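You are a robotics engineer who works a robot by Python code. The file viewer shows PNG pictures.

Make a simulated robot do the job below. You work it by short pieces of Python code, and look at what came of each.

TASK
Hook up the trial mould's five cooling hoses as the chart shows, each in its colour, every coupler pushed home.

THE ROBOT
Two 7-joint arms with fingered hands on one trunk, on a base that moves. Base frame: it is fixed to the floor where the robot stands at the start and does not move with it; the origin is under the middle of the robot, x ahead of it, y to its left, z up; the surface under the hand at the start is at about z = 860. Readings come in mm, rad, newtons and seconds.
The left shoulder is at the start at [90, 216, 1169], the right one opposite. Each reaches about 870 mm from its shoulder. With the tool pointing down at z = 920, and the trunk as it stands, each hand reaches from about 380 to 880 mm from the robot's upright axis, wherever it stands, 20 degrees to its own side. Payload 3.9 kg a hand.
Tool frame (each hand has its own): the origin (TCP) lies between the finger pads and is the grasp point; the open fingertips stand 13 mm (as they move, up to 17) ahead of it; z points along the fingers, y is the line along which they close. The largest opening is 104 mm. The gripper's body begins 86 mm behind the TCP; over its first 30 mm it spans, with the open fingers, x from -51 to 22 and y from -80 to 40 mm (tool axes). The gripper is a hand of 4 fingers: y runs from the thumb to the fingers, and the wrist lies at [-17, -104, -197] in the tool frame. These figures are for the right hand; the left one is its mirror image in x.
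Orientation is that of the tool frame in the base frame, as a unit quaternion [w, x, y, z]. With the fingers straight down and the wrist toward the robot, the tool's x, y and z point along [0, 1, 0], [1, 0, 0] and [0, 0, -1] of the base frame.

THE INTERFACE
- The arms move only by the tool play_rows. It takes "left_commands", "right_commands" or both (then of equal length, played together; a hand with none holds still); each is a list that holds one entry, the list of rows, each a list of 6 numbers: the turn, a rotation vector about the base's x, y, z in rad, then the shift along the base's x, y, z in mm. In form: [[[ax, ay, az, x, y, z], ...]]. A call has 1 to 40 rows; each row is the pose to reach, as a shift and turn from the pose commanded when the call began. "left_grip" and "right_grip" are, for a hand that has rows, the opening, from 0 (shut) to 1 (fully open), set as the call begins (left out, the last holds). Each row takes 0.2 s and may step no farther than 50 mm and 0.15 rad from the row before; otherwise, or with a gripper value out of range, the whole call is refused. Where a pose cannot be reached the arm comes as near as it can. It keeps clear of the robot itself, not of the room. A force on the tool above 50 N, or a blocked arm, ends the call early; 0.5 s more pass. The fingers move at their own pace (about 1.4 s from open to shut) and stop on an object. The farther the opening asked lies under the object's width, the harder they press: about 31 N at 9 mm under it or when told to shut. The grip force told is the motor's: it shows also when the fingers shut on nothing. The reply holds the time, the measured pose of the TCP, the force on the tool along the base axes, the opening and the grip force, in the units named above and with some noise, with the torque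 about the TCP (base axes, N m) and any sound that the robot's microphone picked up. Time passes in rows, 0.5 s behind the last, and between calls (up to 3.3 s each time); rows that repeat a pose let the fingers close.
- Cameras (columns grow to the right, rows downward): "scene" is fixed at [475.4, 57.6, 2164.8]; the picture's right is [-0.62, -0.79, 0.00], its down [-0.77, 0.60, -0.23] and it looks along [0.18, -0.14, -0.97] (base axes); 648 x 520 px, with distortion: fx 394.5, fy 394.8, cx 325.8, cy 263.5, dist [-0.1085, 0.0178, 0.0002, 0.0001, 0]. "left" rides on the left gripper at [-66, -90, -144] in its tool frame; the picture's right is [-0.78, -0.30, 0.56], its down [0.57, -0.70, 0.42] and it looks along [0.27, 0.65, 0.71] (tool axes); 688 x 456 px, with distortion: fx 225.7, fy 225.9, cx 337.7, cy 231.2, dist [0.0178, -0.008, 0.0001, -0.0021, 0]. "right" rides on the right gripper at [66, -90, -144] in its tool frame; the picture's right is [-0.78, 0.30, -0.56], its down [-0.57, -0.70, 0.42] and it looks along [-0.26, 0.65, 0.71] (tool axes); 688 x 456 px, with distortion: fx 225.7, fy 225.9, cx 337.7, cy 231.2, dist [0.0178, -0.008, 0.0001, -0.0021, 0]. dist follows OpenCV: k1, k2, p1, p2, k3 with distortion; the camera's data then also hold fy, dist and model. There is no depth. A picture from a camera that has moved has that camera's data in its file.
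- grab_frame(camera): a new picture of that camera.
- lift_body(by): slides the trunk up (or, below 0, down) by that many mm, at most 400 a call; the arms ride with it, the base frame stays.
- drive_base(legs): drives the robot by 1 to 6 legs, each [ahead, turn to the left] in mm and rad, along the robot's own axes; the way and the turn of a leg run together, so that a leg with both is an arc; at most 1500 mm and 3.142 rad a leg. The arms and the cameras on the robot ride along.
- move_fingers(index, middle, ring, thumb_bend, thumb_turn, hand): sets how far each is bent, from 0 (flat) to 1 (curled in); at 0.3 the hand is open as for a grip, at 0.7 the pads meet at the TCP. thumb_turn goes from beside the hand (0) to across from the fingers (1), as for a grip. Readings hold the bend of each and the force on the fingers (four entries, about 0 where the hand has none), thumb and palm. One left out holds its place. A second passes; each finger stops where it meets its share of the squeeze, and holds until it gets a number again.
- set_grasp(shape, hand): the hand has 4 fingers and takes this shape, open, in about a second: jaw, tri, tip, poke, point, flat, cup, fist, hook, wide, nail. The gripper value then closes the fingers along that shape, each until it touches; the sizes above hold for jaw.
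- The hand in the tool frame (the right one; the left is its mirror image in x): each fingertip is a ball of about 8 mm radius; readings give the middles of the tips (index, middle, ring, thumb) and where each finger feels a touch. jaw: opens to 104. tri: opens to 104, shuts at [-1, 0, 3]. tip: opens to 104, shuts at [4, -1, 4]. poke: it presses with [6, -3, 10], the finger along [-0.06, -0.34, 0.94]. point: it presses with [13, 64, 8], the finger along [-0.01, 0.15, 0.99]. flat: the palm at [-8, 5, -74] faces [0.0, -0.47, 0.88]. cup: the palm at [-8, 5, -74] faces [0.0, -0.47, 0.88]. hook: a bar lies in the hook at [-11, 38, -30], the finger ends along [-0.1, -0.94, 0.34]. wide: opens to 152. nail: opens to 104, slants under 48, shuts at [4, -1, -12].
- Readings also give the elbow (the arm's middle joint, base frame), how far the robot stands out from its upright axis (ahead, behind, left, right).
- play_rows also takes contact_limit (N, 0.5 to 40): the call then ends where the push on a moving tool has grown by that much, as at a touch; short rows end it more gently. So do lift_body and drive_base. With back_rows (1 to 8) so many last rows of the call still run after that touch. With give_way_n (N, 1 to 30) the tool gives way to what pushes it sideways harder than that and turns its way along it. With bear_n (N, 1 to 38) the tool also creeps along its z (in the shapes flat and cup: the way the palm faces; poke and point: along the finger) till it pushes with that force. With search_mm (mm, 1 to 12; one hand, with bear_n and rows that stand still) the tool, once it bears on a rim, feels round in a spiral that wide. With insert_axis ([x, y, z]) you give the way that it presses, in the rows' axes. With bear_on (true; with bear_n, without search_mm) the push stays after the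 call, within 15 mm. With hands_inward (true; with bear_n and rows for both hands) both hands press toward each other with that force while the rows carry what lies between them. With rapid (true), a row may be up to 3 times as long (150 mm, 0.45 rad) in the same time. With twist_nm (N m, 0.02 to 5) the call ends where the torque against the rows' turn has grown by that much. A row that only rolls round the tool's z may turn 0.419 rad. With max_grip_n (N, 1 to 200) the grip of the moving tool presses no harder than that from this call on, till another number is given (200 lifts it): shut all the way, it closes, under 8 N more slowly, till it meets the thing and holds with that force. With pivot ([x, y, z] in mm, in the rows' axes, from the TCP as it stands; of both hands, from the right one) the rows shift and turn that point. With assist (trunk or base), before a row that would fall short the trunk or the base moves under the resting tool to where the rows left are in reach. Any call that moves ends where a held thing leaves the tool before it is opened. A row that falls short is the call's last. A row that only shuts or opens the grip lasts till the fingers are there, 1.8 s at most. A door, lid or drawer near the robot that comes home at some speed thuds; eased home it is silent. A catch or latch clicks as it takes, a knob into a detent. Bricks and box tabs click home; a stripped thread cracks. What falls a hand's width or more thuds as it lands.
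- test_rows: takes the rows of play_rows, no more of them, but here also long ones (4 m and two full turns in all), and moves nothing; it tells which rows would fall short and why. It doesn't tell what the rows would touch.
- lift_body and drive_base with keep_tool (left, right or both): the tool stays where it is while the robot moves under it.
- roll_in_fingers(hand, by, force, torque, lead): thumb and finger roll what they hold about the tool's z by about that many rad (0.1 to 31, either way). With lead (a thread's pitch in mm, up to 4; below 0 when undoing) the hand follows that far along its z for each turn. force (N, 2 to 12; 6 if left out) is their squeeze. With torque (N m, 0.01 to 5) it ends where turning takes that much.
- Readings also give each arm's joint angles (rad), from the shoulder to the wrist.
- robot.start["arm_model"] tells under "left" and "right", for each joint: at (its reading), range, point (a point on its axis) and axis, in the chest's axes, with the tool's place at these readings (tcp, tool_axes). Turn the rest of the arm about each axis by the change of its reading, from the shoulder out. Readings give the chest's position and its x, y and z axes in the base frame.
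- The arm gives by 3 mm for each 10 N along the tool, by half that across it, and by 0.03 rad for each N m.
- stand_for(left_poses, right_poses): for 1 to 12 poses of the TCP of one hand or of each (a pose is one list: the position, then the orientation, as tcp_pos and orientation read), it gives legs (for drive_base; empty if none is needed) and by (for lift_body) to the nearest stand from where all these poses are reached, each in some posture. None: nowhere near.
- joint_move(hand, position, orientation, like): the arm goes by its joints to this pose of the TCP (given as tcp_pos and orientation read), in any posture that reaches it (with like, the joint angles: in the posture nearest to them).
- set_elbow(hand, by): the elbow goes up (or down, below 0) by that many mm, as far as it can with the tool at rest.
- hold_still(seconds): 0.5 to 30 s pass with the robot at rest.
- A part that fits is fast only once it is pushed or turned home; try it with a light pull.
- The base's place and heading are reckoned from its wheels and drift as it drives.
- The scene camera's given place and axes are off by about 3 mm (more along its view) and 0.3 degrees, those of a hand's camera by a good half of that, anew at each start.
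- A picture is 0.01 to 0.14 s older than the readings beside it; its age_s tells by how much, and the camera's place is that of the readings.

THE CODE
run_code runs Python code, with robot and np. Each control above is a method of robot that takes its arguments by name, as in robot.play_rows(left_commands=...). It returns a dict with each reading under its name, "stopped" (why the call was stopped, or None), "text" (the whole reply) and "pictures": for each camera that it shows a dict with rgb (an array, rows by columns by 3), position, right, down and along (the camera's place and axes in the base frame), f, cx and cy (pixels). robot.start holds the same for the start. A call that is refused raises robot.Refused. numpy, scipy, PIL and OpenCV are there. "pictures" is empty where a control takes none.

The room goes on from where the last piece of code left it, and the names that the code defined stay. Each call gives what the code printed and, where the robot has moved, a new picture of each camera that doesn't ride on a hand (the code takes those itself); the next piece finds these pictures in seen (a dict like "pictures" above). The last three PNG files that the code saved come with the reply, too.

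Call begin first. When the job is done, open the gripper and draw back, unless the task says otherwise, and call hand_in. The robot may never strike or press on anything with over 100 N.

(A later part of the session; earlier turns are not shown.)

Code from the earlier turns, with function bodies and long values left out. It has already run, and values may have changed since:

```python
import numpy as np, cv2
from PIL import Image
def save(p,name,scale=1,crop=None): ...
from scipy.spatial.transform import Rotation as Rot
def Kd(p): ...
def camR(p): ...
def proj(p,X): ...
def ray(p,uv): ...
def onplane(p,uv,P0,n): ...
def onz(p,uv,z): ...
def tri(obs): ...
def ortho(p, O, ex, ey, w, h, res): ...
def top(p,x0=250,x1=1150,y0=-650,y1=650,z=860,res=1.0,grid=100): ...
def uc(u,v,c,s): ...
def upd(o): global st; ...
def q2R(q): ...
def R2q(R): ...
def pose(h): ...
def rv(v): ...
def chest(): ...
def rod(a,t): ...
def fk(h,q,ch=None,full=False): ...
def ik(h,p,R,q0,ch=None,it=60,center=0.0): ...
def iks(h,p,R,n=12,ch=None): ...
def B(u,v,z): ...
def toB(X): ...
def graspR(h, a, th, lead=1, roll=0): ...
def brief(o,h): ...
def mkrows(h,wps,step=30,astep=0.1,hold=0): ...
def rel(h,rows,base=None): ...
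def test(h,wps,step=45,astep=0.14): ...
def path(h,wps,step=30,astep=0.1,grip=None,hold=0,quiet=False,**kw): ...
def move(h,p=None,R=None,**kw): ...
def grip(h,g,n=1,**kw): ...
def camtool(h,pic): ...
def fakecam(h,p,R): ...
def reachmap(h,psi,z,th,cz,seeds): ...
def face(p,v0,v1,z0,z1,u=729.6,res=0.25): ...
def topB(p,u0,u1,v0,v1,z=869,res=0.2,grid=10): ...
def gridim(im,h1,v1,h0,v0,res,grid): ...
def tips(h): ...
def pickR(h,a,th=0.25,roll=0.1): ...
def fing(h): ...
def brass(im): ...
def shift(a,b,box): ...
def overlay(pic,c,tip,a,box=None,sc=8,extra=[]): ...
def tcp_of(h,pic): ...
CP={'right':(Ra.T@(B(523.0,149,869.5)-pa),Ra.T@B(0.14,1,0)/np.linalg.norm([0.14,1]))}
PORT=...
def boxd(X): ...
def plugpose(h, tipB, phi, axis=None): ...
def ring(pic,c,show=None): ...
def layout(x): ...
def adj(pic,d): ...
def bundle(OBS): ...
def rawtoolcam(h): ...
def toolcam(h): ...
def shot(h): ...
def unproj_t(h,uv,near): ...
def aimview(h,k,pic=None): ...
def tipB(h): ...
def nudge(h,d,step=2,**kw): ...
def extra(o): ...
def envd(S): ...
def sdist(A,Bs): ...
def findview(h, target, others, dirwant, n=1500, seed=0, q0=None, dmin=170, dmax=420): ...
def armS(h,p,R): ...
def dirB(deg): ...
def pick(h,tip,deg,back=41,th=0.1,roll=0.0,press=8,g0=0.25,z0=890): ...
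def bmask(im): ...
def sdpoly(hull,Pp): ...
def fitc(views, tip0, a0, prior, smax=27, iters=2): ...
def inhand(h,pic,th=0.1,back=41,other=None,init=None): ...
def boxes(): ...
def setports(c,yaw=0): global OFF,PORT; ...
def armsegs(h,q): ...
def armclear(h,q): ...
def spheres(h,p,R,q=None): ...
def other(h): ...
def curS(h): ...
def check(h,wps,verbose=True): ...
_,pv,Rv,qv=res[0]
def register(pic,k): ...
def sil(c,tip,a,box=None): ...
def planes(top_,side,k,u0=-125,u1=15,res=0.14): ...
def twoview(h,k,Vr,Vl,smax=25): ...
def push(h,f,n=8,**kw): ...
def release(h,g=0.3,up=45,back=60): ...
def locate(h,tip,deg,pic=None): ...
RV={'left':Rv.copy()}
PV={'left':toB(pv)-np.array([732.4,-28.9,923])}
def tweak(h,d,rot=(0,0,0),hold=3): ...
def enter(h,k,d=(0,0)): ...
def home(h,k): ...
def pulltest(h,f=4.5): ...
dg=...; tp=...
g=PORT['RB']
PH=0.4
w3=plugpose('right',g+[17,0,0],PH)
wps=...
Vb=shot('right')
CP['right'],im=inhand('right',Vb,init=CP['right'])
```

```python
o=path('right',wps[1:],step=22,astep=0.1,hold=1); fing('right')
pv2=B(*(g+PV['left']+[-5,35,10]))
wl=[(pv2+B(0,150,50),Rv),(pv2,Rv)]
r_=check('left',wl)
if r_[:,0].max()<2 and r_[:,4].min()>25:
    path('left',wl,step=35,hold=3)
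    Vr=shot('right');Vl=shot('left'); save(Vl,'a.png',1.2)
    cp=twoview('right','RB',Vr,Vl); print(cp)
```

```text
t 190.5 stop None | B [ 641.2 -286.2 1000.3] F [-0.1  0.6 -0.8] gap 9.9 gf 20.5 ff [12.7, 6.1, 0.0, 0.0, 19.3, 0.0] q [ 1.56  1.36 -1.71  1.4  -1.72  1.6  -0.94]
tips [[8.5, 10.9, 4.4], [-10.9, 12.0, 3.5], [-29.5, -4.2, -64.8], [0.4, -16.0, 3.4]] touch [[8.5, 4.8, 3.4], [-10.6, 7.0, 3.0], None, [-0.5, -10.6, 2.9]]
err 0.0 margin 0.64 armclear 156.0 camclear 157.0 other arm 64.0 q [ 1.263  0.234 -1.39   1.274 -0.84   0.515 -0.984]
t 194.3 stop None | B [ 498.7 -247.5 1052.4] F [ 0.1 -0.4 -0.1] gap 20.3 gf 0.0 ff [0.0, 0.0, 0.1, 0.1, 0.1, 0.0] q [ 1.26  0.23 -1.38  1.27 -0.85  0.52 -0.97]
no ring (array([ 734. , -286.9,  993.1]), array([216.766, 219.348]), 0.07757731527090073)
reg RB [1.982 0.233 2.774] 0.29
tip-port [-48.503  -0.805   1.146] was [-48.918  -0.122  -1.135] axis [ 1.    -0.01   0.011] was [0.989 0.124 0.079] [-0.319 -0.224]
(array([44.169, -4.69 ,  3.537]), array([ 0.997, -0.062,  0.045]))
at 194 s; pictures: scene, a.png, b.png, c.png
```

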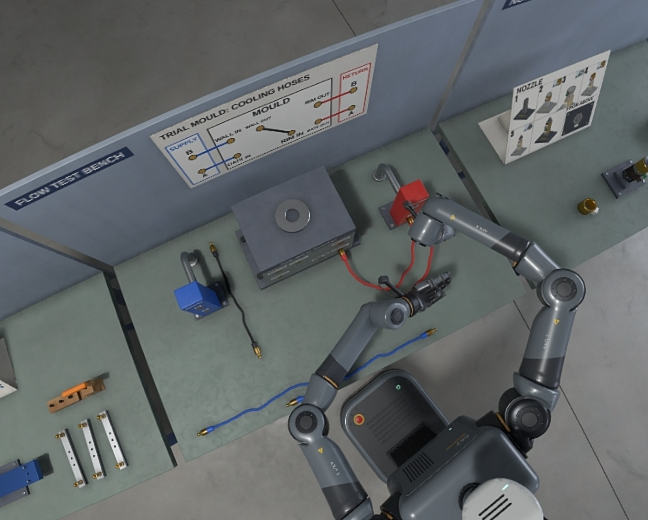

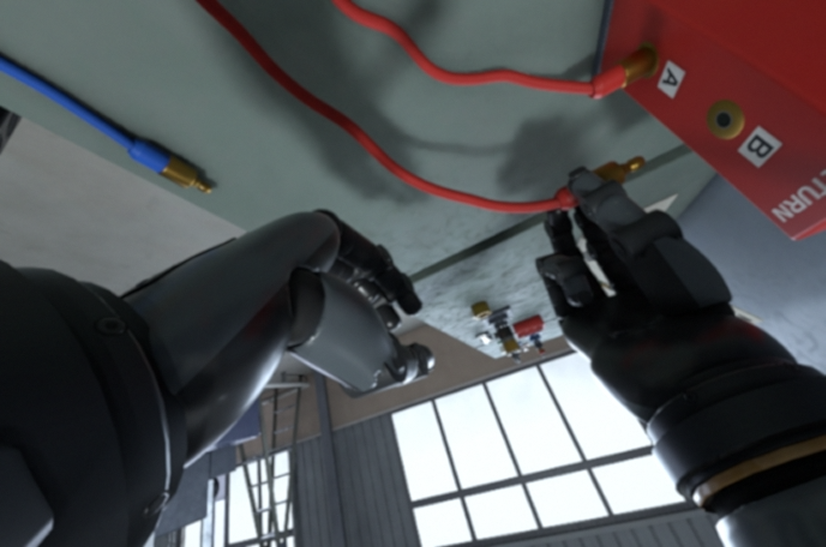

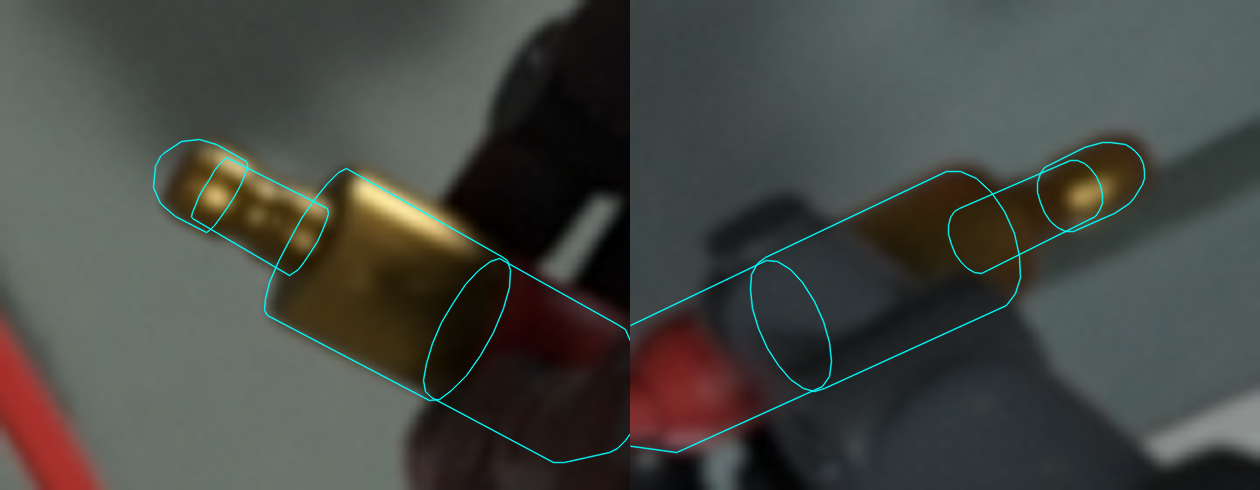

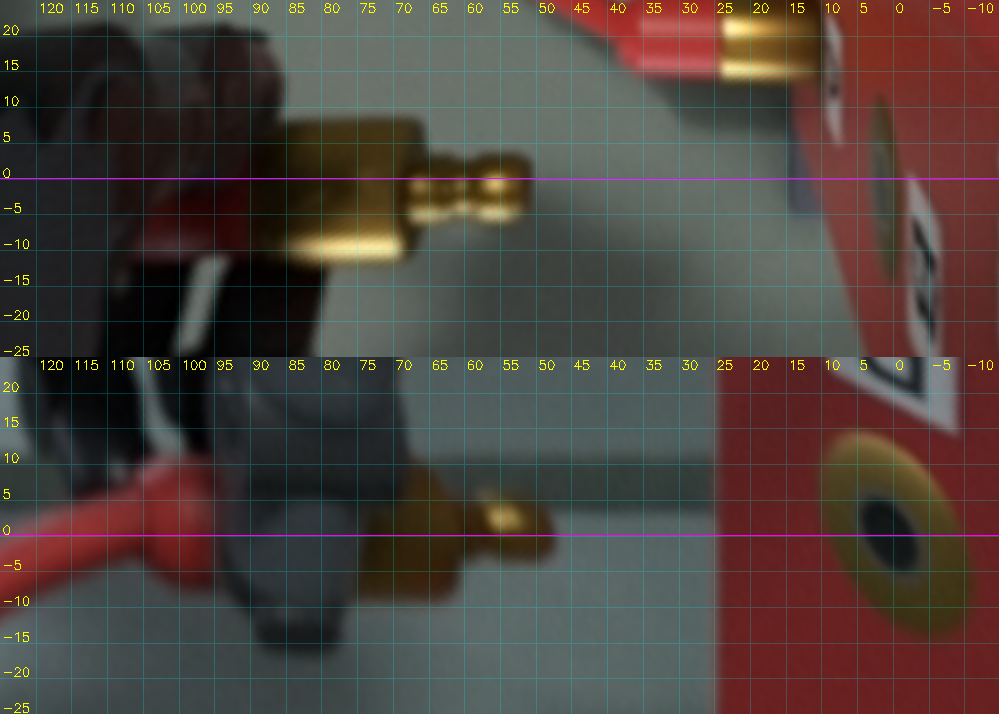

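```python
CP['right']=cp
o=nudge('right',[38,0.3,-0.9],step=10,hold=3)
Vr=shot('right');Vl=shot('left')
Image.fromarray(planes(Vr,register(Vl,'RB'),'RB',u0=-85)).save('c.png')
```

```text
t 195.7 stop None | B [ 677.6 -285.6  999.9] F [ 0.3 -0.1 -0. ] gap 9.9 gf 21.2 ff [12.2, 6.3, 0.0, 0.0, 18.9, 0.0] q [ 1.55  1.25 -1.7   1.21 -1.72  1.59 -1.02]
   tip [ 722.163 -283.923  999.046]
reg RB [1.934 0.038 3.052] 0.27
at 196 s; pictures: scene, c.png
```

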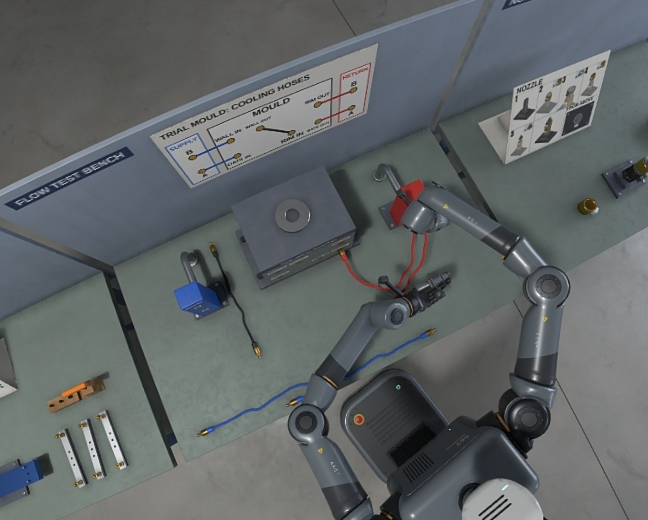

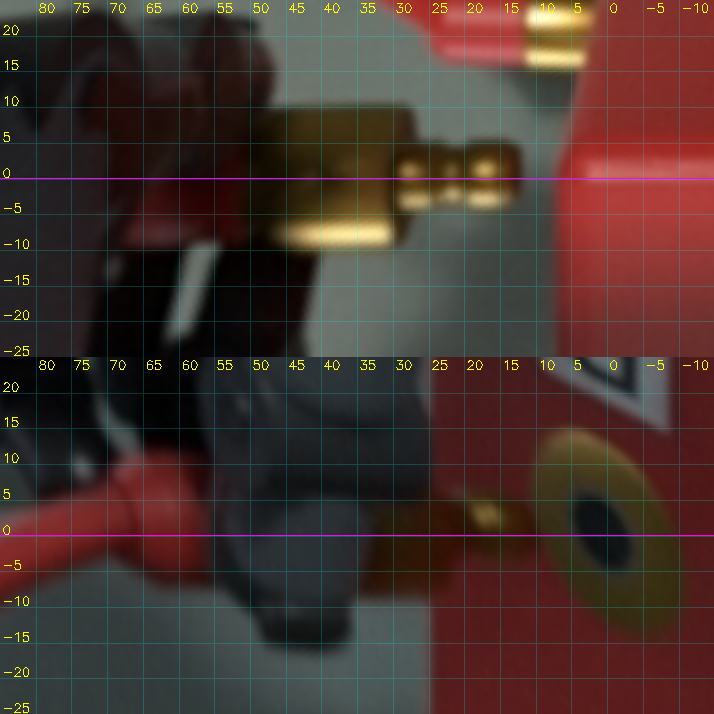

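```python
dep=enter('right','RB',(-0.8,-0.6))
if dep>4:
    if home('right','RB'): pulltest('right')
Vl=shot('left'); Image.fromarray(planes(None,register(Vl,'RB'),'RB',u0=-85)).save('c.png')
```

```text
t 196.6 stop None | B [ 681.  -285.9  998.6] F [ 0.  -0.5 -0.8] gap 9.9 gf 21.3 ff [12.1, 6.2, 0.1, 0.1, 18.9, 0.1] q [ 1.54  1.25 -1.7   1.19 -1.72  1.59 -1.03]
   tip [ 725.503 -284.222  997.746]
t 200.5 stop stopped in row 17 (right hand): the force on the tool changed by as much as was asked; the commanded pose now lies on the row's line, as far along as the tool got | B [ 698.  -286.7  998.4] F [-1.2  0.4 -1.2] gap 9.8 gf 29.7 ff [16.0, 8.5, 0.0, 0.0, 26.1, 0.0] q [ 1.54  1.19 -1.69  1.09 -1.72  1.58 -1.08]
   tip [ 742.554 -285.015  997.28 ]
depth 8.6 tq [ 0.022 -0.006 -0.02 ]
t 202.3 stop None | B [ 700.9 -288.1  998.1] F [-7.8  0.  -1.3] gap 9.7 gf 30.0 ff [16.5, 12.6, 0.1, 0.0, 26.6, 0.1] q [ 1.53  1.16 -1.69  1.03 -1.71  1.58 -1.1 ]
   tip [ 745.416 -286.514  996.708] ft [-12.461   0.37   -1.5  ] tq [-0.006  0.029  0.01 ]
tips [[8.5, 10.9, 4.4], [-10.9, 12.0, 3.5], [-29.5, -4.2, -64.8], [-1.2, -14.7, 2.8]] touch [[7.9, 6.9, 3.0], [-9.3, 7.3, 2.1], None, [0.1, -9.9, 2.7]]
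depth 11.4
t 204.4 stop None | B [ 710.  -286.5  998.7] F [-14.9   0.4  -1. ] gap 9.0 gf 30.1 ff [14.3, 12.6, 0.0, 0.0, 27.8, 0.0] q [ 1.52  1.13 -1.69  0.98 -1.71  1.58 -1.13]
   >> heard: snap
   tip [ 754.497 -285.049  997.392] ft [-14.091   1.756  -0.6  ] tq [ 0.033  0.038 -0.06 ]
tips [[8.5, 10.9, 4.4], [-10.9, 12.0, 3.5], [-29.5, -4.2, -64.8], [-4.4, -14.5, 2.2]] touch [[6.3, 7.1, 4.4], [-12.1, 7.8, 3.3], None, [-4.3, -9.1, 2.2]]
   ## heard: snap
depth 20.5
t 205.5 stop None | B [ 709.3 -285.9  999.7] F [-6.2  0.9 -0.8] gap 8.9 gf 29.8 ff [16.9, 12.1, 0.0, 0.1, 29.7, 0.0] q [ 1.53  1.14 -1.69  1.   -1.72  1.58 -1.12]
   tip [ 753.839 -284.206  998.58 ]
t 206.4 stop None | B [ 708.9 -285.4  999.4] F [-1.3  0.9 -0. ] gap 9.0 gf 30.0 ff [17.3, 11.7, 0.1, 0.0, 29.7, 0.1] q [ 1.53  1.15 -1.69  1.02 -1.72  1.58 -1.11]
   tip [ 753.44  -283.698  998.46 ]
t 207.3 stop None | B [ 708.  -285.   999.1] F [ 3.6  2.6 -0.6] gap 9.1 gf 30.3 ff [16.0, 10.5, 0.1, 0.1, 30.0, 0.0] q [ 1.53  1.16 -1.68  1.04 -1.72  1.58 -1.1 ]
   tip [ 752.53  -283.193  998.251]
t 208.3 stop None | B [ 703.7 -286.8  999.5] F [ 2.1  2.7 -0.5] gap 7.9 gf 30.1 ff [16.5, 10.9, 0.1, 0.1, 29.7, 0.0] q [ 1.53  1.17 -1.69  1.06 -1.72  1.58 -1.09]
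   tip [ 748.206 -285.12   998.466]
t 209.1 stop None | B [ 703.3 -286.6  999.3] F [ 8.5  0.7 -0.1] gap 7.6 gf 29.8 ff [16.5, 10.3, 0.0, 0.0, 28.7, 0.0] q [ 1.53  1.18 -1.69  1.07 -1.72  1.58 -1.08]
   tip [ 747.852 -284.821  998.54 ]
reg RB [ 1.037 -1.192  3.852] 0.2
at 209 s; pictures: scene, c.png
```

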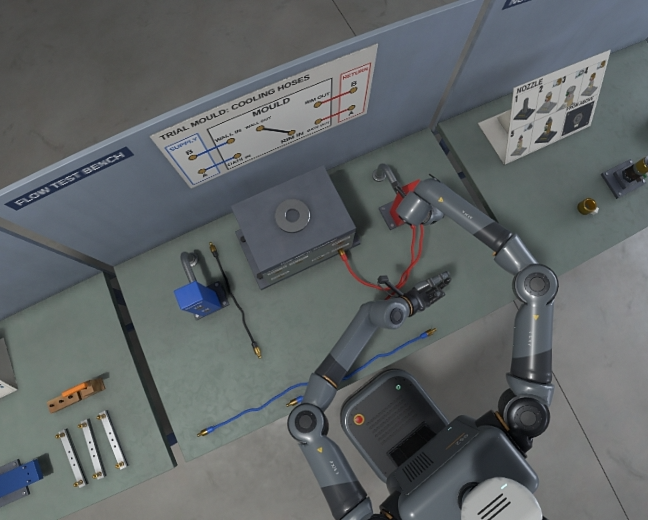

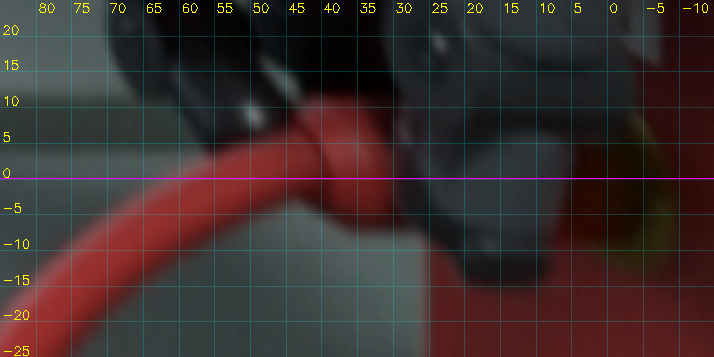

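```python
release('right'); del CP['right']
Vl=shot('left'); Vr=shot('right'); Image.fromarray(planes(Vr,Vl,'RB',u0=-85)).save('c.png')
pl,Rl=pose('left'); path('left',[(pl+B(-10,100,50),Rl),(pl+B(0,500,100),Rl)],step=40)
Image.fromarray(topB(shot('scene'),330,850,-600,700,z=868,res=1,grid=100)).save('b.png')
```

```text
t 209.6 stop None | B [ 703.5 -286.6  999.2] F [5.4 0.1 0.7] gap 7.6 gf 29.6 ff [16.6, 10.7, 0.1, 0.0, 29.1, 0.0] q [ 1.53  1.17 -1.69  1.06 -1.72  1.58 -1.09]
   tip [ 747.971 -284.898  998.44 ]
t 212.1 stop None | B [ 703.2 -287.1  999.9] F [ 0.9  0.8 -0.1] gap 31.9 gf 0.0 ff [0.0, 0.0, 0.0, 0.0, 0.0, 0.1] q [ 1.53  1.17 -1.68  1.06 -1.72  1.58 -1.09]
t 215.7 stop None | B [ 639.  -292.1 1043.7] F [-0.  -0.7  0.1] gap 31.9 gf 0.0 ff [0.1, 0.0, 0.1, 0.0, 0.0, 0.0] q [ 1.61  1.41 -1.67  1.42 -1.72  1.68 -0.99]
t 219.1 stop None | B [ 499.6  251.7 1152.1] F [0.3 0.1 0.7] gap 20.3 gf 0.1 ff [0.0, 0.0, 0.1, 0.0, 0.1, 0.1] q [ 0.91  1.3  -0.96  1.48 -0.49  1.38 -1.43]
at 219 s; pictures: scene, c.png, b.png
```

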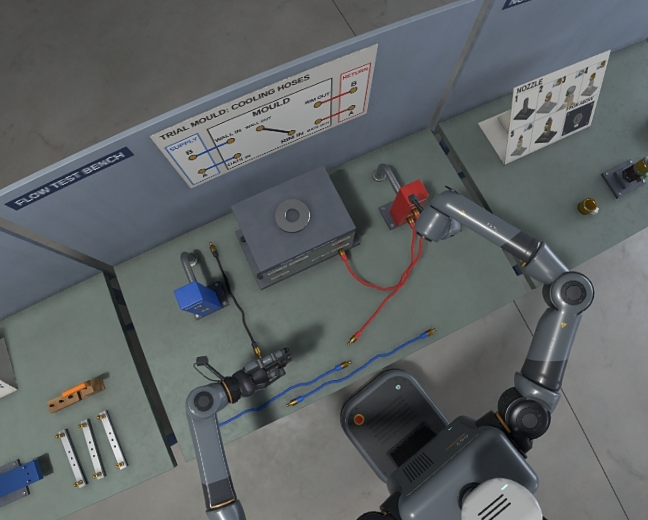

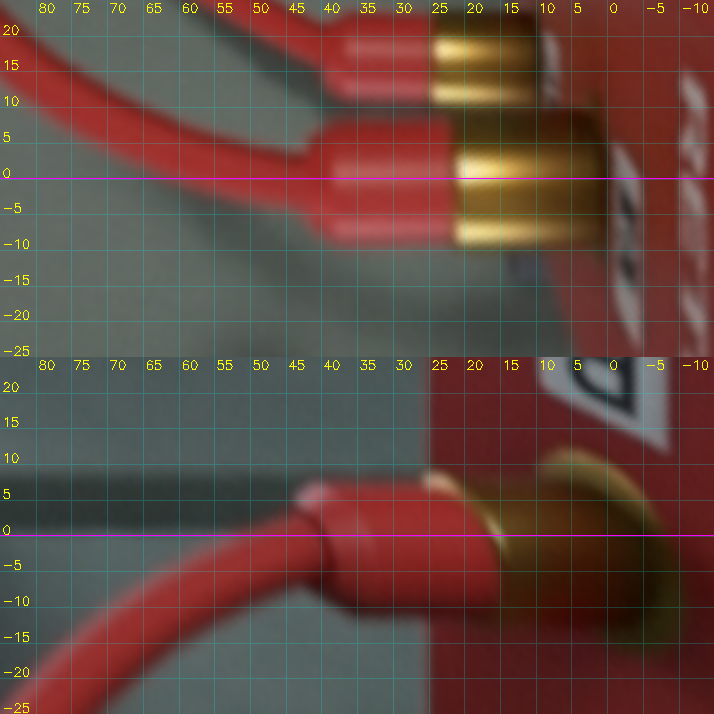

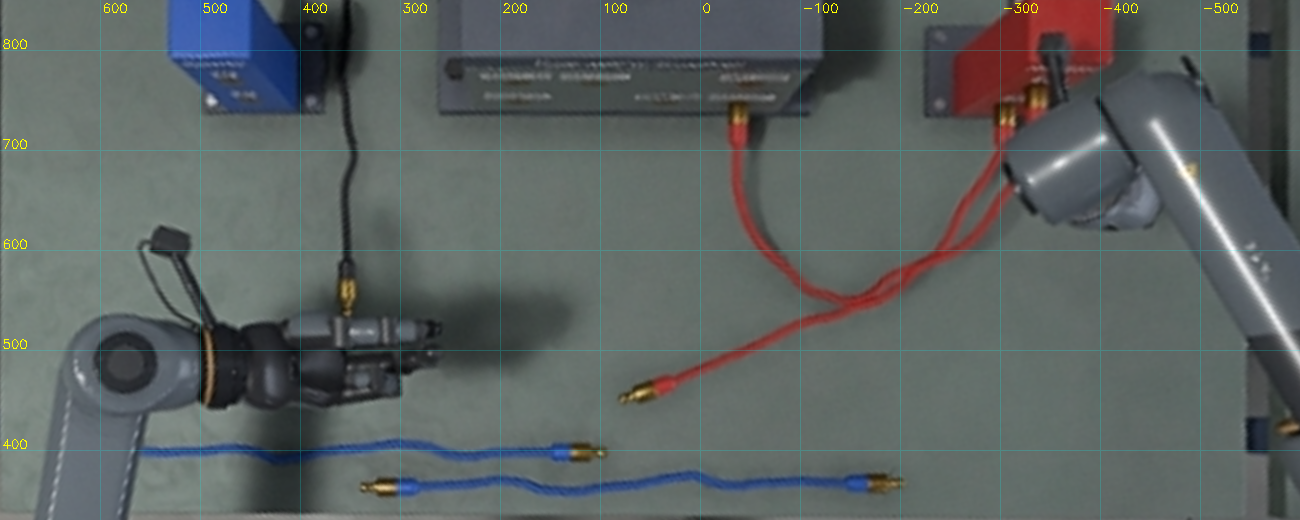

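```python
def hover(h,tip,deg,pre=[],z=945,minclear=15):
    a=dirB(deg); Rg=pickR(h,a,0.1,0); wps=pre+[(B(tip[0],tip[1],z)-a*54,Rg)]
    r_=check(h,wps); o=test(h,wps+[(B(tip[0],tip[1],873)-a*41,Rg)])
    if r_[:,2:].min()>minclear and 'every row is in reach' in o['text']:
        path(h,wps,step=35,astep=0.12,hold=3,grip=0.25)
        return locate(h,tip,deg)
    print('NOT MOVED'); return None,None
tp,dg=hover('right',(449,82),112,[(B(560,-200,1060),pickR('right',dirB(30),0.1,0)),(B(480,-20,1010),pickR('right',dirB(100),0.1,0))])
```

```text
err 0.0 margin 0.23 armclear 130.0 camclear 136.0 other arm 206.0 q [ 1.572  1.202 -1.669  2.182 -2.215  0.914 -1.671]
every row is in reach
right fingertips at the last pose, as now bent (base frame): [[485.0, -42.0, 870.0], [487.0, -62.0, 868.0], [462.0, -91.0, 924.0], [438.0, -59.0, 870.0]]
t 223.7 stop None | B [468.8  32.5 946. ] F [ 0.   0.2 -0.1] gap 25.9 gf 0.1 ff [0.1, 0.0, 0.0, 0.0, 0.0, 0.0] q [ 1.57  1.2  -1.66  2.18 -2.22  0.92 -1.67]
found [448.551  80.527 868.799] 109.1 score 20.0 [0.504]
at 224 s; pictures: scene, a.png
```

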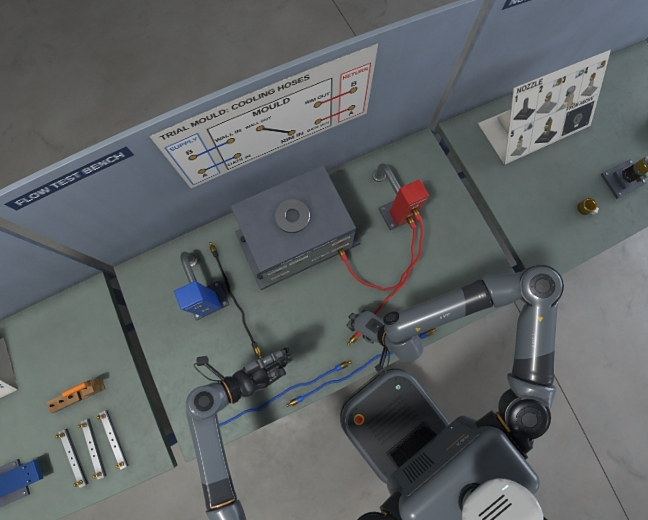

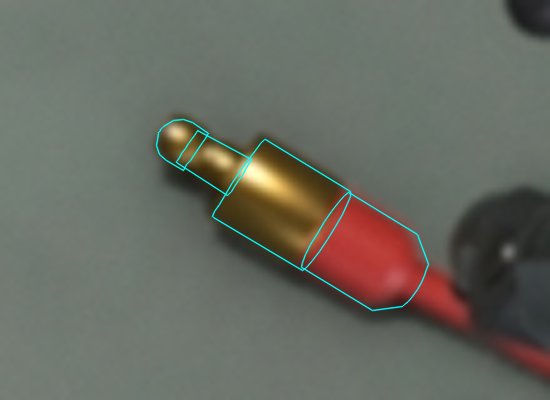

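```python
Va=pick('right',tp,dg,back=40.5)
o=nudge('right',[3,-6,45],step=6,hold=3); fing('right')
Vb=shot('right'); CP['right'],im=inhand('right',Vb); Image.fromarray(im).save('a.png')
g=PORT['RO']; PH=0.25
wps=[plugpose('right',[560,30,990],0.5,dirB(60)),plugpose('right',g-[50,0,0],PH)]; w3=plugpose('right',g+[20,0,0],PH)
r_=check('right',wps+[w3]); test('right',wps+[w3])
```

```text
t 228.5 stop stopped in row 12 (right hand): the force on the tool changed by as much as was asked; the commanded pose now lies on the row's line, as far along as the tool got | B [464.   44.  874.2] F [0.9 0.8 0.3] gap 26.0 gf 0.1 ff [0.1, 1.1, 0.0, 0.0, 0.0, 0.0] q [ 1.43  1.04 -1.7   2.11 -2.46  0.96 -1.47]
tips [[8.7, 20.7, 4.7], [-10.9, 21.9, 3.9], [-29.8, -7.0, -53.8], [-0.1, -21.7, 3.1]] touch [None, [-16.1, 18.5, 12.1], None, None]
[[480.698  59.265 870.499]
 [488.118  41.11  869.25 ]
 [468.548   8.27  924.569]
 [443.398  37.215 871.039]]
t 229.9 stop None | B [464.8  42.8 873.1] F [ 1.3 -0.3  6.1] gap 26.0 gf 0.0 ff [0.0, 8.3, 0.1, 0.1, 0.0, 0.0] q [ 1.43  1.03 -1.7   2.1  -2.47  0.96 -1.46]
tips [[8.7, 20.7, 4.7], [-11.7, 19.5, 3.2], [-29.8, -7.0, -53.8], [-0.1, -21.7, 3.1]] touch [None, [-15.9, 17.6, 12.7], None, None]
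[[481.451  58.144 869.53 ]
 [486.928  38.409 868.915]
 [469.03    7.088 923.482]
 [444.203  36.002 869.785]]
t 232.1 stop None | B [463.4  43.6 872.3] F [1.2 0.4 7.5] gap 10.2 gf 30.0 ff [18.4, 16.1, 0.0, 0.0, 29.9, 0.1] q [ 1.42  1.03 -1.7   2.1  -2.46  0.96 -1.46]
tips [[8.9, 12.2, 4.1], [-11.0, 11.3, 3.5], [-29.7, -5.3, -64.5], [-1.5, -14.8, 1.5]] touch [[7.7, 8.7, 5.4], [-12.6, 8.1, 4.7], None, [-1.8, -8.9, 2.5]]
[[471.935  56.349 869.225]
 [477.511  37.273 867.74 ]
 [469.733   7.465 933.316]
 [449.809  37.572 870.562]]
t 234.4 stop None | B [464.6  34.9 912.6] F [-0.1  0.1 -0.2] gap 9.9 gf 30.3 ff [15.7, 12.0, 0.1, 0.0, 28.1, 0.1] q [ 1.5   1.12 -1.68  2.16 -2.34  0.96 -1.54]
tips [[8.9, 12.2, 4.1], [-10.8, 13.3, 3.6], [-29.7, -5.3, -64.5], [-1.5, -14.8, 1.5]] touch [[8.5, 8.3, 4.4], [-11.0, 8.1, 2.7], None, [-0.5, -9.6, 2.9]]
tip [39.184 -2.031  5.167] axis [ 0.998 -0.035  0.06 ] dil [0.021] back 40.5
err 0.0 margin 0.28 armclear 25.0 camclear 69.0 other arm 120.0 q [ 1.537  0.633 -1.448  0.72  -1.718  1.691 -0.927]
every row is in reach
right fingertips at the last pose, as now bent (base frame): [[699.0, -193.0, 994.0], [680.0, -189.0, 994.0], [658.0, -184.0, 1062.0], [696.0, -167.0, 1003.0]]
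at 234 s; pictures: scene, a.png
```

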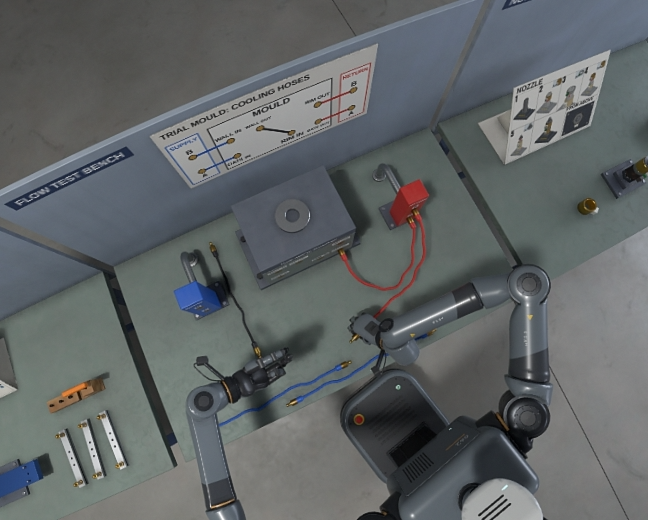

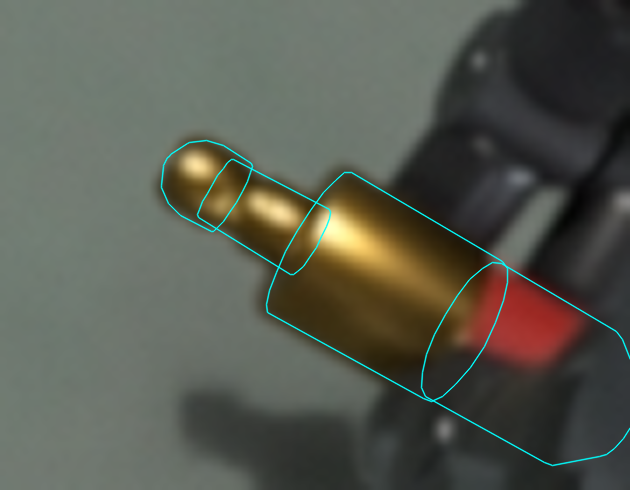

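```python
def viewer(v,k,d=(-5,25,10)):
    g=PORT[k]; s=1 if v=='left' else -1; pv2=B(*(g+PV[v]+np.array(d)*[1,s,1])); wl=[(pv2+B(0,130*s,50),RV[v]),(pv2,RV[v])]
    r_=check(v,wl)
    if r_[-1,0]<2 and r_[:,2:].min()>20:
        path(v,wl,step=35,hold=3); return True
    print('NOT MOVED'); return False
PH=0.1
wps=[plugpose('right',[560,30,990],0.5,dirB(60)),plugpose('right',g-[50,0,0],PH)]
o=path('right',wps,step=22,astep=0.1,hold=1); fing('right')
if viewer('left','RO'):
    Vr=shot('right');Vl=shot('left'); save(Vl,'a.png',1)
    cp=twoview('right','RO',Vr,Vl); print(cp)
```

```text
t 239.0 stop None | B [ 646.9  -28.9 1000.1] F [-0.2  0.3  0. ] gap 9.6 gf 30.5 ff [16.0, 11.0, 0.0, 0.0, 27.4, 0.0] q [ 1.48  0.92 -1.41  1.23 -1.6   1.62 -0.7 ]
tips [[8.9, 12.2, 4.1], [-10.3, 12.3, 2.8], [-30.0, -3.8, -64.5], [0.3, -15.1, 2.1]] touch [[9.1, 8.8, 5.5], [-10.8, 7.5, 3.2], None, [0.2, -9.1, 3.8]]
err 0.0 margin 0.71 armclear 152.0 camclear 157.0 other arm 80.0 q [ 0.972  0.864 -1.187  1.649 -0.765  0.807 -1.22 ]
t 241.3 stop None | B [ 497.     0.6 1054.2] F [ 0.  -0.5 -0.4] gap 20.3 gf 0.0 ff [0.0, 0.1, 0.0, 0.0, 0.0, 0.0] q [ 0.96  0.87 -1.18  1.65 -0.76  0.81 -1.23]
reg RO [1.182 0.167 0.166] 0.09
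reg RO [1.787 0.285 2.405] 0.39
tip-port [-46.917   1.203   0.519] was [-47.81    1.097   1.504] axis [ 0.998 -0.045 -0.043] was [0.982 0.137 0.127] [ 0.297 -0.429]
(array([40.03 , -1.751,  6.159]), array([0.997, 0.023, 0.08 ]))
at 241 s; pictures: scene, a.png, b.png, c.png
```

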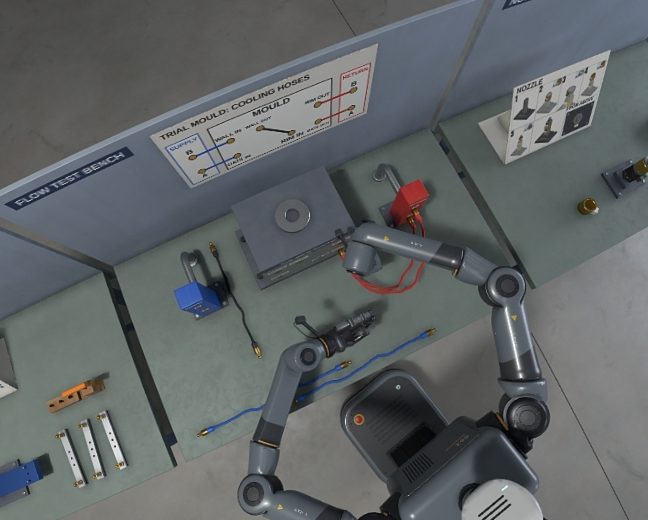

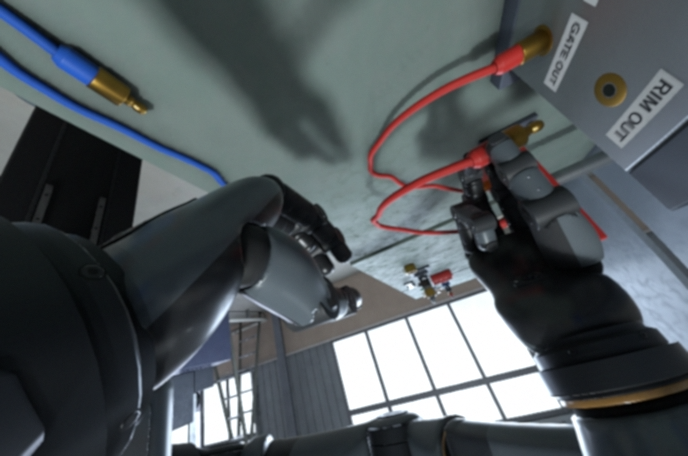

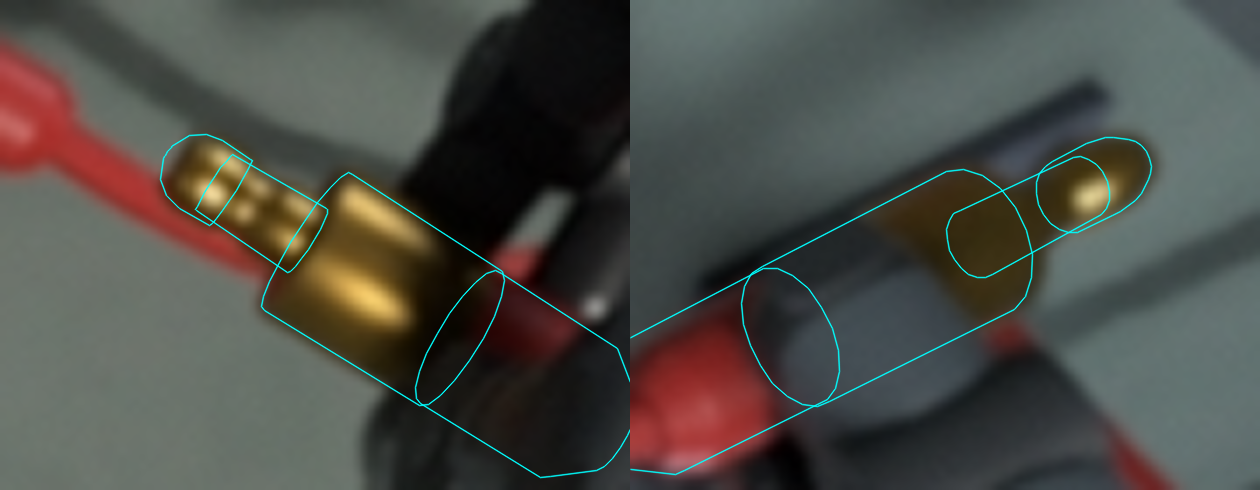

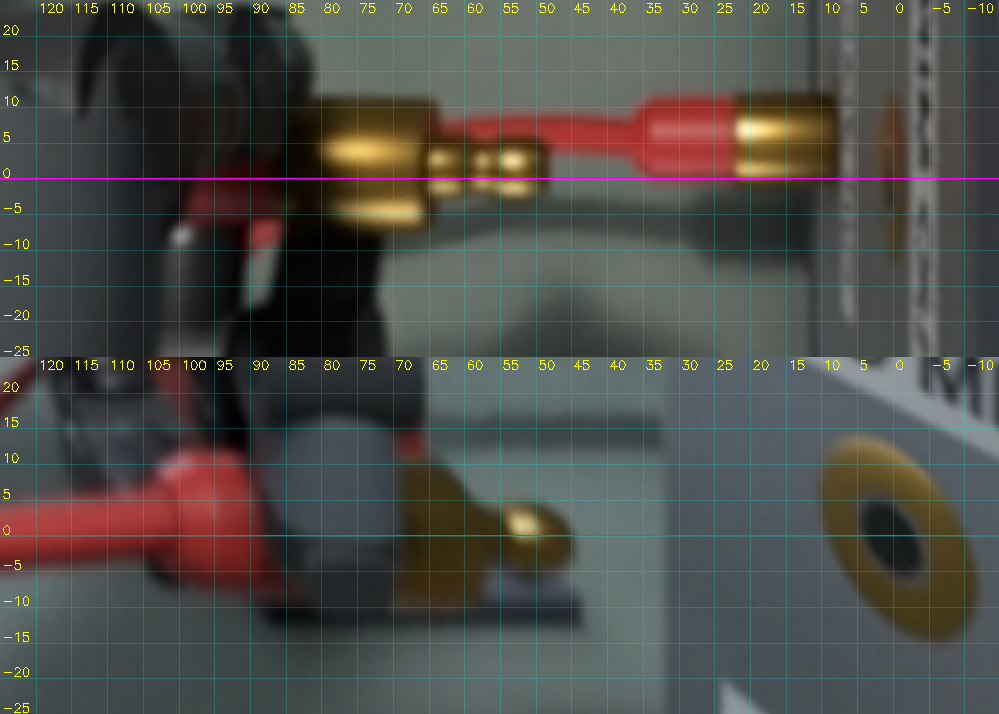

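```python
def near(h,k,cp,PH,d=12):
    CP[h]=cp; g=PORT[k]
    o=move(h,*plugpose(h,g-[d,0,0],PH),step=10,hold=3); print(tipB(h)-g)
    return look2(h,k)
def look2(h,k):
    Vr=shot(h);Vl=shot(other(h)); Image.fromarray(planes(Vr,register(Vl,k),k,u0=-85)).save('c.png')
near('right','RO',cp,PH)
```

```text
t 242.8 stop None | B [681.6 -32.6 998.3] F [ 0.2  0.2 -0.5] gap 9.3 gf 29.8 ff [15.8, 10.5, 0.1, 0.1, 26.8, 0.0] q [ 1.48  0.88 -1.41  1.11 -1.64  1.56 -0.81]
[-12.098  -0.004  -0.856]
reg RO [1.848 0.217 2.612] 0.4
at 243 s; pictures: scene, c.png
```

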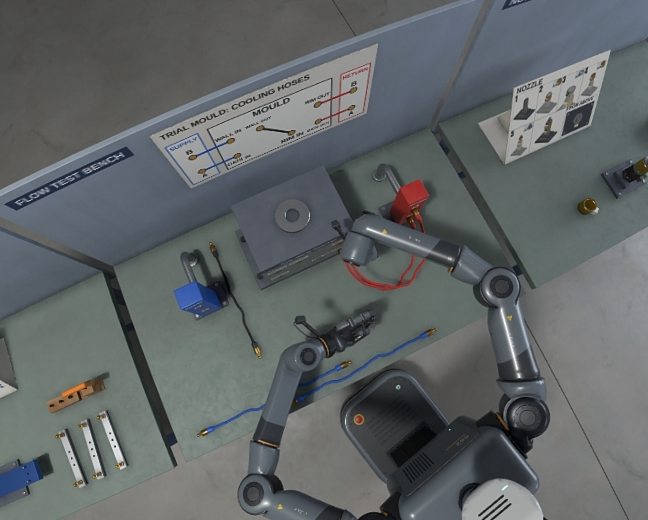

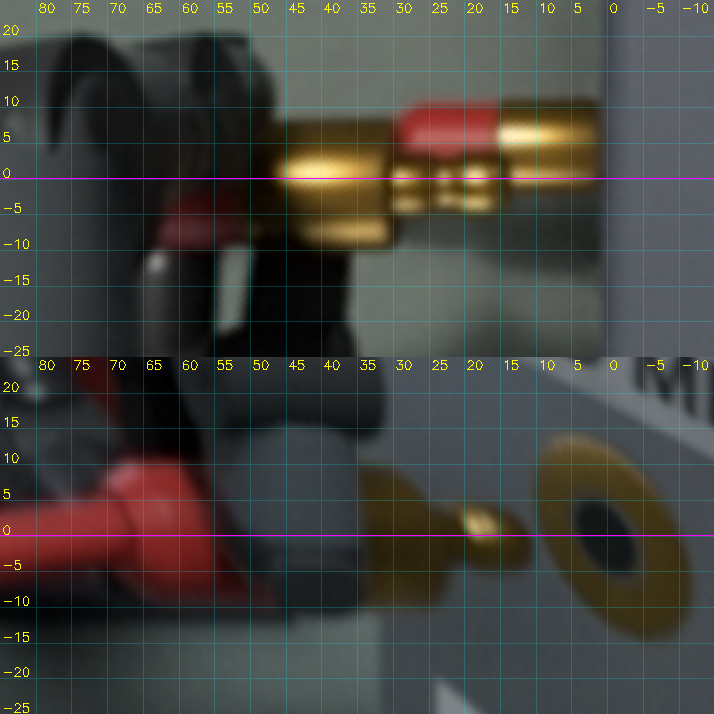

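```python
def finish(h,k,d=(0,0)):
    dep=enter(h,k,d); ok=False
    if dep>4:
        ok=home(h,k)
        if ok: pulltest(h,3.5)
    Vl=shot(other(h)); Image.fromarray(planes(None,Vl,k,u0=-85)).save('c.png'); print('OK' if ok else 'NOT HOME'); return ok
ok=finish('right','RO',(0.5,0.2))
if ok:
    release('right'); del CP['right']
    Vl=shot('left'); Vr=shot('right'); Image.fromarray(planes(Vr,Vl,'RO',u0=-85)).save('c.png')
```

```text
t 243.5 stop None | B [685.3 -31.6 997.9] F [ 1.7 -0.3 -0.4] gap 9.3 gf 30.3 ff [15.7, 10.4, 0.0, 0.0, 26.9, 0.0] q [ 1.48  0.87 -1.41  1.09 -1.64  1.56 -0.82]
   tip [725.672 -27.883 996.344]
t 247.4 stop stopped in row 17 (right hand): the force on the tool changed by as much as was asked; the commanded pose now lies on the row's line, as far along as the tool got | B [701.3 -33.4 999. ] F [ 2.  -0.9 -1.6] gap 9.3 gf 30.1 ff [17.8, 10.0, 0.0, 0.0, 28.0, 0.1] q [ 1.48  0.82 -1.42  0.99 -1.64  1.56 -0.87]
   tip [741.639 -29.841 997.506]
depth 7.6 tq [ 0.016 -0.027  0.02 ]
t 249.4 stop None | B [707.1 -32.7 997.9] F [-8.7 -2.3 -1.4] gap 9.3 gf 29.9 ff [19.1, 10.0, 0.0, 0.0, 27.8, 0.0] q [ 1.48  0.79 -1.42  0.92 -1.64  1.56 -0.91]
   tip [747.394 -29.036 996.088] ft [-12.93   -2.188  -2.8  ] tq [-0.015  0.068 -0.03 ]
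tips [[8.1, 11.5, 3.9], [-10.3, 12.3, 2.8], [-30.0, -3.8, -64.5], [-0.7, -14.5, 2.9]] touch [[8.0, 7.5, 3.9], [-10.6, 6.7, 4.6], None, [-0.6, -9.9, 3.8]]
depth 13.4
t 251.4 stop None | B [ 714.4  -32.  1000. ] F [-15.9  -2.3  -1.4] gap 9.2 gf 29.7 ff [16.9, 12.4, 0.0, 0.0, 28.0, 0.0] q [ 1.49  0.76 -1.42  0.86 -1.64  1.56 -0.94]
   >> heard: snap
   tip [754.726 -28.455 998.174] ft [-18.157  -4.037  -0.4  ] tq [-0.042  0.052 -0.1  ]
tips [[8.1, 11.5, 3.9], [-10.8, 11.1, 1.3], [-30.0, -3.8, -64.5], [-5.3, -15.5, 1.7]] touch [[8.2, 8.2, 5.1], [-10.9, 6.8, 2.9], None, [-5.2, -9.6, 2.8]]
   ## heard: snap
depth 20.7
t 252.5 stop None | B [714.7 -32.9 999.6] F [-6.5 -1.6 -0.4] gap 9.2 gf 30.3 ff [16.3, 12.2, 0.1, 0.1, 27.5, 0.0] q [ 1.49  0.78 -1.42  0.89 -1.64  1.56 -0.92]
   tip [755.018 -29.268 997.949]
t 253.4 stop None | B [714.2 -33.  999.5] F [-1.3 -0.3  0.1] gap 9.2 gf 29.8 ff [15.7, 11.8, 0.0, 0.0, 27.5, 0.0] q [ 1.49  0.78 -1.42  0.91 -1.64  1.56 -0.92]
   tip [754.532 -29.321 998.023]
t 254.3 stop None | B [714.2 -31.3 997.1] F [4.2 0.7 0.6] gap 9.2 gf 30.0 ff [14.8, 11.8, 0.0, 0.0, 27.6, 0.0] q [ 1.49  0.79 -1.42  0.92 -1.64  1.55 -0.91]
   tip [754.574 -27.678 995.686]
OK
t 254.7 stop None | B [714.3 -31.3 997.1] F [3.1 1.  1.1] gap 9.2 gf 29.8 ff [14.6, 11.8, 0.1, 0.0, 27.9, 0.0] q [ 1.49  0.79 -1.42  0.92 -1.64  1.56 -0.91]
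   tip [754.693 -27.754 995.686]
t 256.7 stop None | B [711.4 -32.4 998.4] F [0.7 0.2 0.3] gap 31.7 gf 0.0 ff [0.0, 0.0, 0.1, 0.0, 0.0, 0.1] q [ 1.49  0.79 -1.42  0.92 -1.64  1.56 -0.91]
t 260.3 stop None | B [ 648.6  -51.  1038.8] F [-0.1 -0.4 -0.1] gap 31.7 gf 0.0 ff [0.0, 0.0, 0.0, 0.0, 0.0, 0.2] q [ 1.5   1.03 -1.38  1.32 -1.61  1.63 -0.75]
at 260 s; pictures: scene, c.png
```

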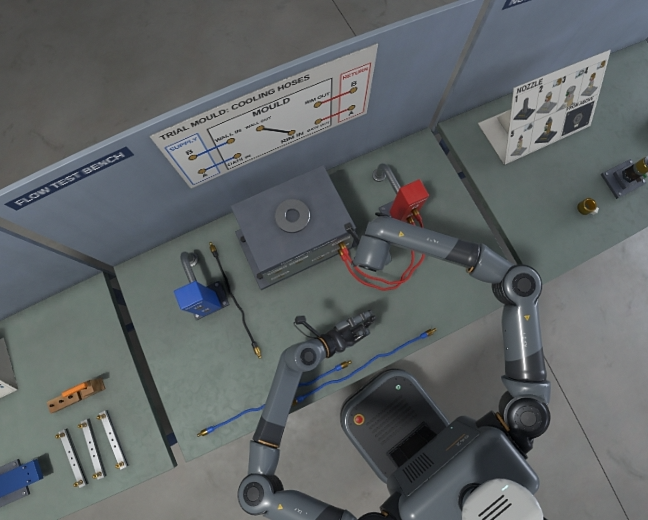

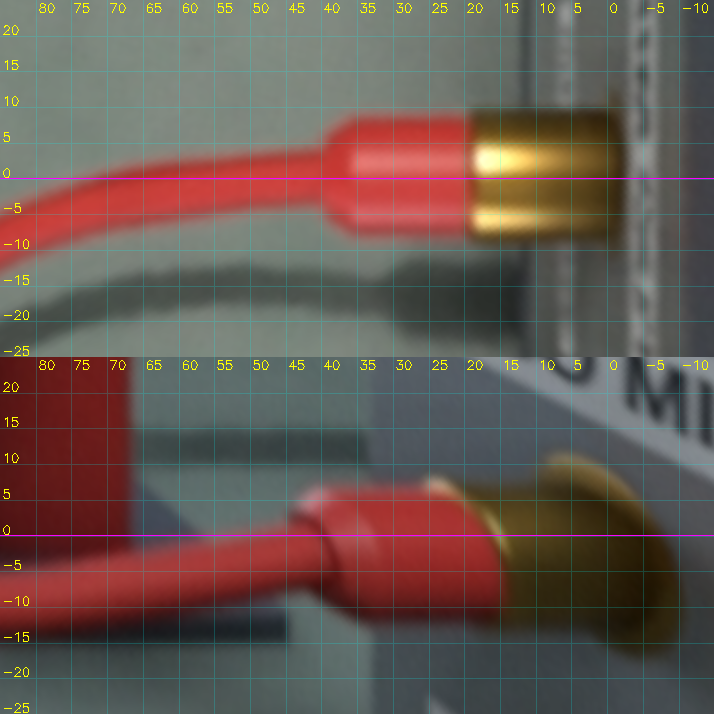

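```python
pl,Rl=pose('left'); path('left',[(pl+B(-20,230,110),Rl)],step=40)
pr,Rr_=pose('right'); path('right',[(pr+B(-80,-60,60),Rr_),(B(500,-250,1150),pickR('right',dirB(60),0.1,0))],step=40)
CP['left']=(np.array([-40,-1.5,5.5]),np.array([-0.997,0,0.08]))
def follow(h,wps,q0,ch):
    q=np.array(q0); out=[]; pa,Ra=wps[0]
    for p,R in wps[1:]:
        w=Rot.from_matrix(R@Ra.T).as_rotvec(); mm=9; ee=0
        for s in np.linspace(0,1,9)[1:]:
            q,e,m=ik(h,pa+(p-pa)*s,rv(w*s)@Ra,q,ch,it=30,center=0.2); mm=min(mm,m); ee=max(ee,e)
        out.append((round(ee),round(float(mm),2))); pa,Ra=p,R
    return out,q
cp_,cR_=chest()
def pk(h,tip,deg,z=873): return (B(tip[0],tip[1],z)-dirB(deg)*41,pickR(h,dirB(deg),0.1,0))
wps=[pk('left',(532,353),180),pk('left',(440,300),215,900),pk('left',(460,130),-90,910),pk('left',(580,40),-35,925),plugpose('left',PORT['RI']-[50,0,0],0),plugpose('left',PORT['RI']+[20,0,0],0)]
for fx in (0,90):
  for dz in (-80,0):
    ch=(cp_+[fx,0,dz],cR_)
    for q,m in iks('left',*wps[0],10,ch=ch)[:4]: print(fx,dz,q.round(1),round(m,2),follow('left',wps,q,ch)[0])
    print('  RI',[(q.round(1).tolist(),round(m,2)) for q,m in iks('left',*wps[-1],6,ch=ch)[:2]])
```

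```text
t 262.7 stop None | B [ 476.3  232.3 1163.4] F [-0.6 -0.7  0.4] gap 20.3 gf 0.0 ff [0.0, 0.1, 0.0, 0.0, 0.0, 0.0] q [ 0.85  1.36 -0.9   1.62 -0.48  1.32 -1.39]
t 266.2 stop None | B [ 498.3 -250.3 1151.8] F [-0.7 -0.1  0. ] gap 31.7 gf 0.1 ff [0.0, 0.0, 0.0, 0.0, 0.1, 0.1] q [ 1.52  2.13 -1.22  2.25 -1.69  1.37 -1.84]
0 -80 [ 1.3  0.7 -1.4  0.5 -0.8  1.6  1.3] 0.42 [(0, 0.52), (116, 0.02), (0, 0.12), (0, 0.3), (29, 0.02)]
0 -80 [ 1.1  0.7 -0.7  0.9  1.8 -1.7 -1.4] 0.32 [(0, 0.38), (0, 0.11), (0, 0.15), (0, 0.3), (29, 0.02)]
0 -80 [1.6 0.1 2.2 0.9 1.7 1.9 0.7] 0.16 [(0, 0.02), (215, 0.02), (329, 0.02), (401, 0.02), (402, 0.02)]
0 -80 [ 1.4  0.   1.3  0.6 -0.5 -2.  -1.9] 0.02 [(0, 0.02), (173, 0.02), (274, 0.02), (185, 0.02), (27, 0.02)]
  RI []
0 0 [ 1.   0.6 -0.7  0.7  1.6 -1.6 -1.5] 0.37 [(0, 0.43), (0, 0.24), (0, 0.09), (0, 0.07), (34, 0.06)]
0 0 [1.4 0.1 2.1 0.7 1.9 1.8 0.8] 0.24 [(0, 0.02), (230, 0.02), (335, 0.02), (385, 0.02), (384, 0.02)]
0 0 [ 1.2  0.2  0.7  0.4  0.2 -1.8 -1.8] 0.16 [(0, 0.04), (0, 0.24), (0, 0.09), (0, 0.07), (34, 0.06)]
0 0 [ 1.2  0.5 -1.6  0.1 -0.7  1.6  1.1] 0.09 [(0, 0.52), (4, 0.02), (0, 0.08), (0, 0.07), (34, 0.06)]
  RI []
90 -80 [ 1.1  1.1 -1.4  1.2 -0.8  1.4  1.5] 0.64 [(0, 0.55), (166, 0.02), (46, 0.02), (0, 0.17), (0, 0.19)]
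90 -80 [ 0.8  1.  -0.7  1.6  1.9 -1.5 -1.2] 0.47 [(0, 0.25), (0, 0.02), (25, 0.02), (78, 0.02), (62, 0.02)]
90 -80 [ 1.9 -0.1  2.5  1.6  1.5  1.7  0.4] 0.09 [(0, 0.02), (254, 0.02), (396, 0.02), (415, 0.02), (417, 0.02)]
90 -80 [ 1.7 -0.2  2.   1.2 -1.2 -2.  -2.3] 0.02 [(0, 0.04), (205, 0.02), (370, 0.02), (292, 0.02), (118, 0.02)]
  RI [([1.7, 0.3, -1.6, 0.8, -1.4, 1.4, -0.9], np.float64(0.56)), ([1.6, 0.3, -1.4, 1.2, 1.5, -1.5, 2.6], np.float64(0.39))]
90 0 [ 1.   1.  -1.3  1.1 -0.9  1.3  1.4] 0.7 [(0, 0.64), (46, 0.02), (316, 0.02), (554, 0.02), (615, 0.02)]
90 0 [ 0.7  0.9 -0.7  1.5  1.8 -1.5 -1.3] 0.53 [(0, 0.32), (0, 0.02), (0, 0.08), (11, 0.02), (0, 0.02)]
90 0 [ 1.7 -0.1  2.4  1.5  1.6  1.7  0.4] 0.13 [(10, 0.02), (280, 0.02), (410, 0.02), (410, 0.02), (409, 0.02)]
90 0 [ 1.4 -0.3  1.7  1.1 -0.9 -2.  -2.3] 0.04 [(0, 0.02), (218, 0.02), (381, 0.02), (289, 0.02), (317, 0.02)]
  RI [([1.6, 0.2, -1.6, 0.7, -1.5, 1.3, -0.9], np.float64(0.62)), ([1.4, 0.2, -1.3, 1.2, 1.3, -1.5, 2.6], np.float64(0.41))]
at 266 s; pictures: scene
```

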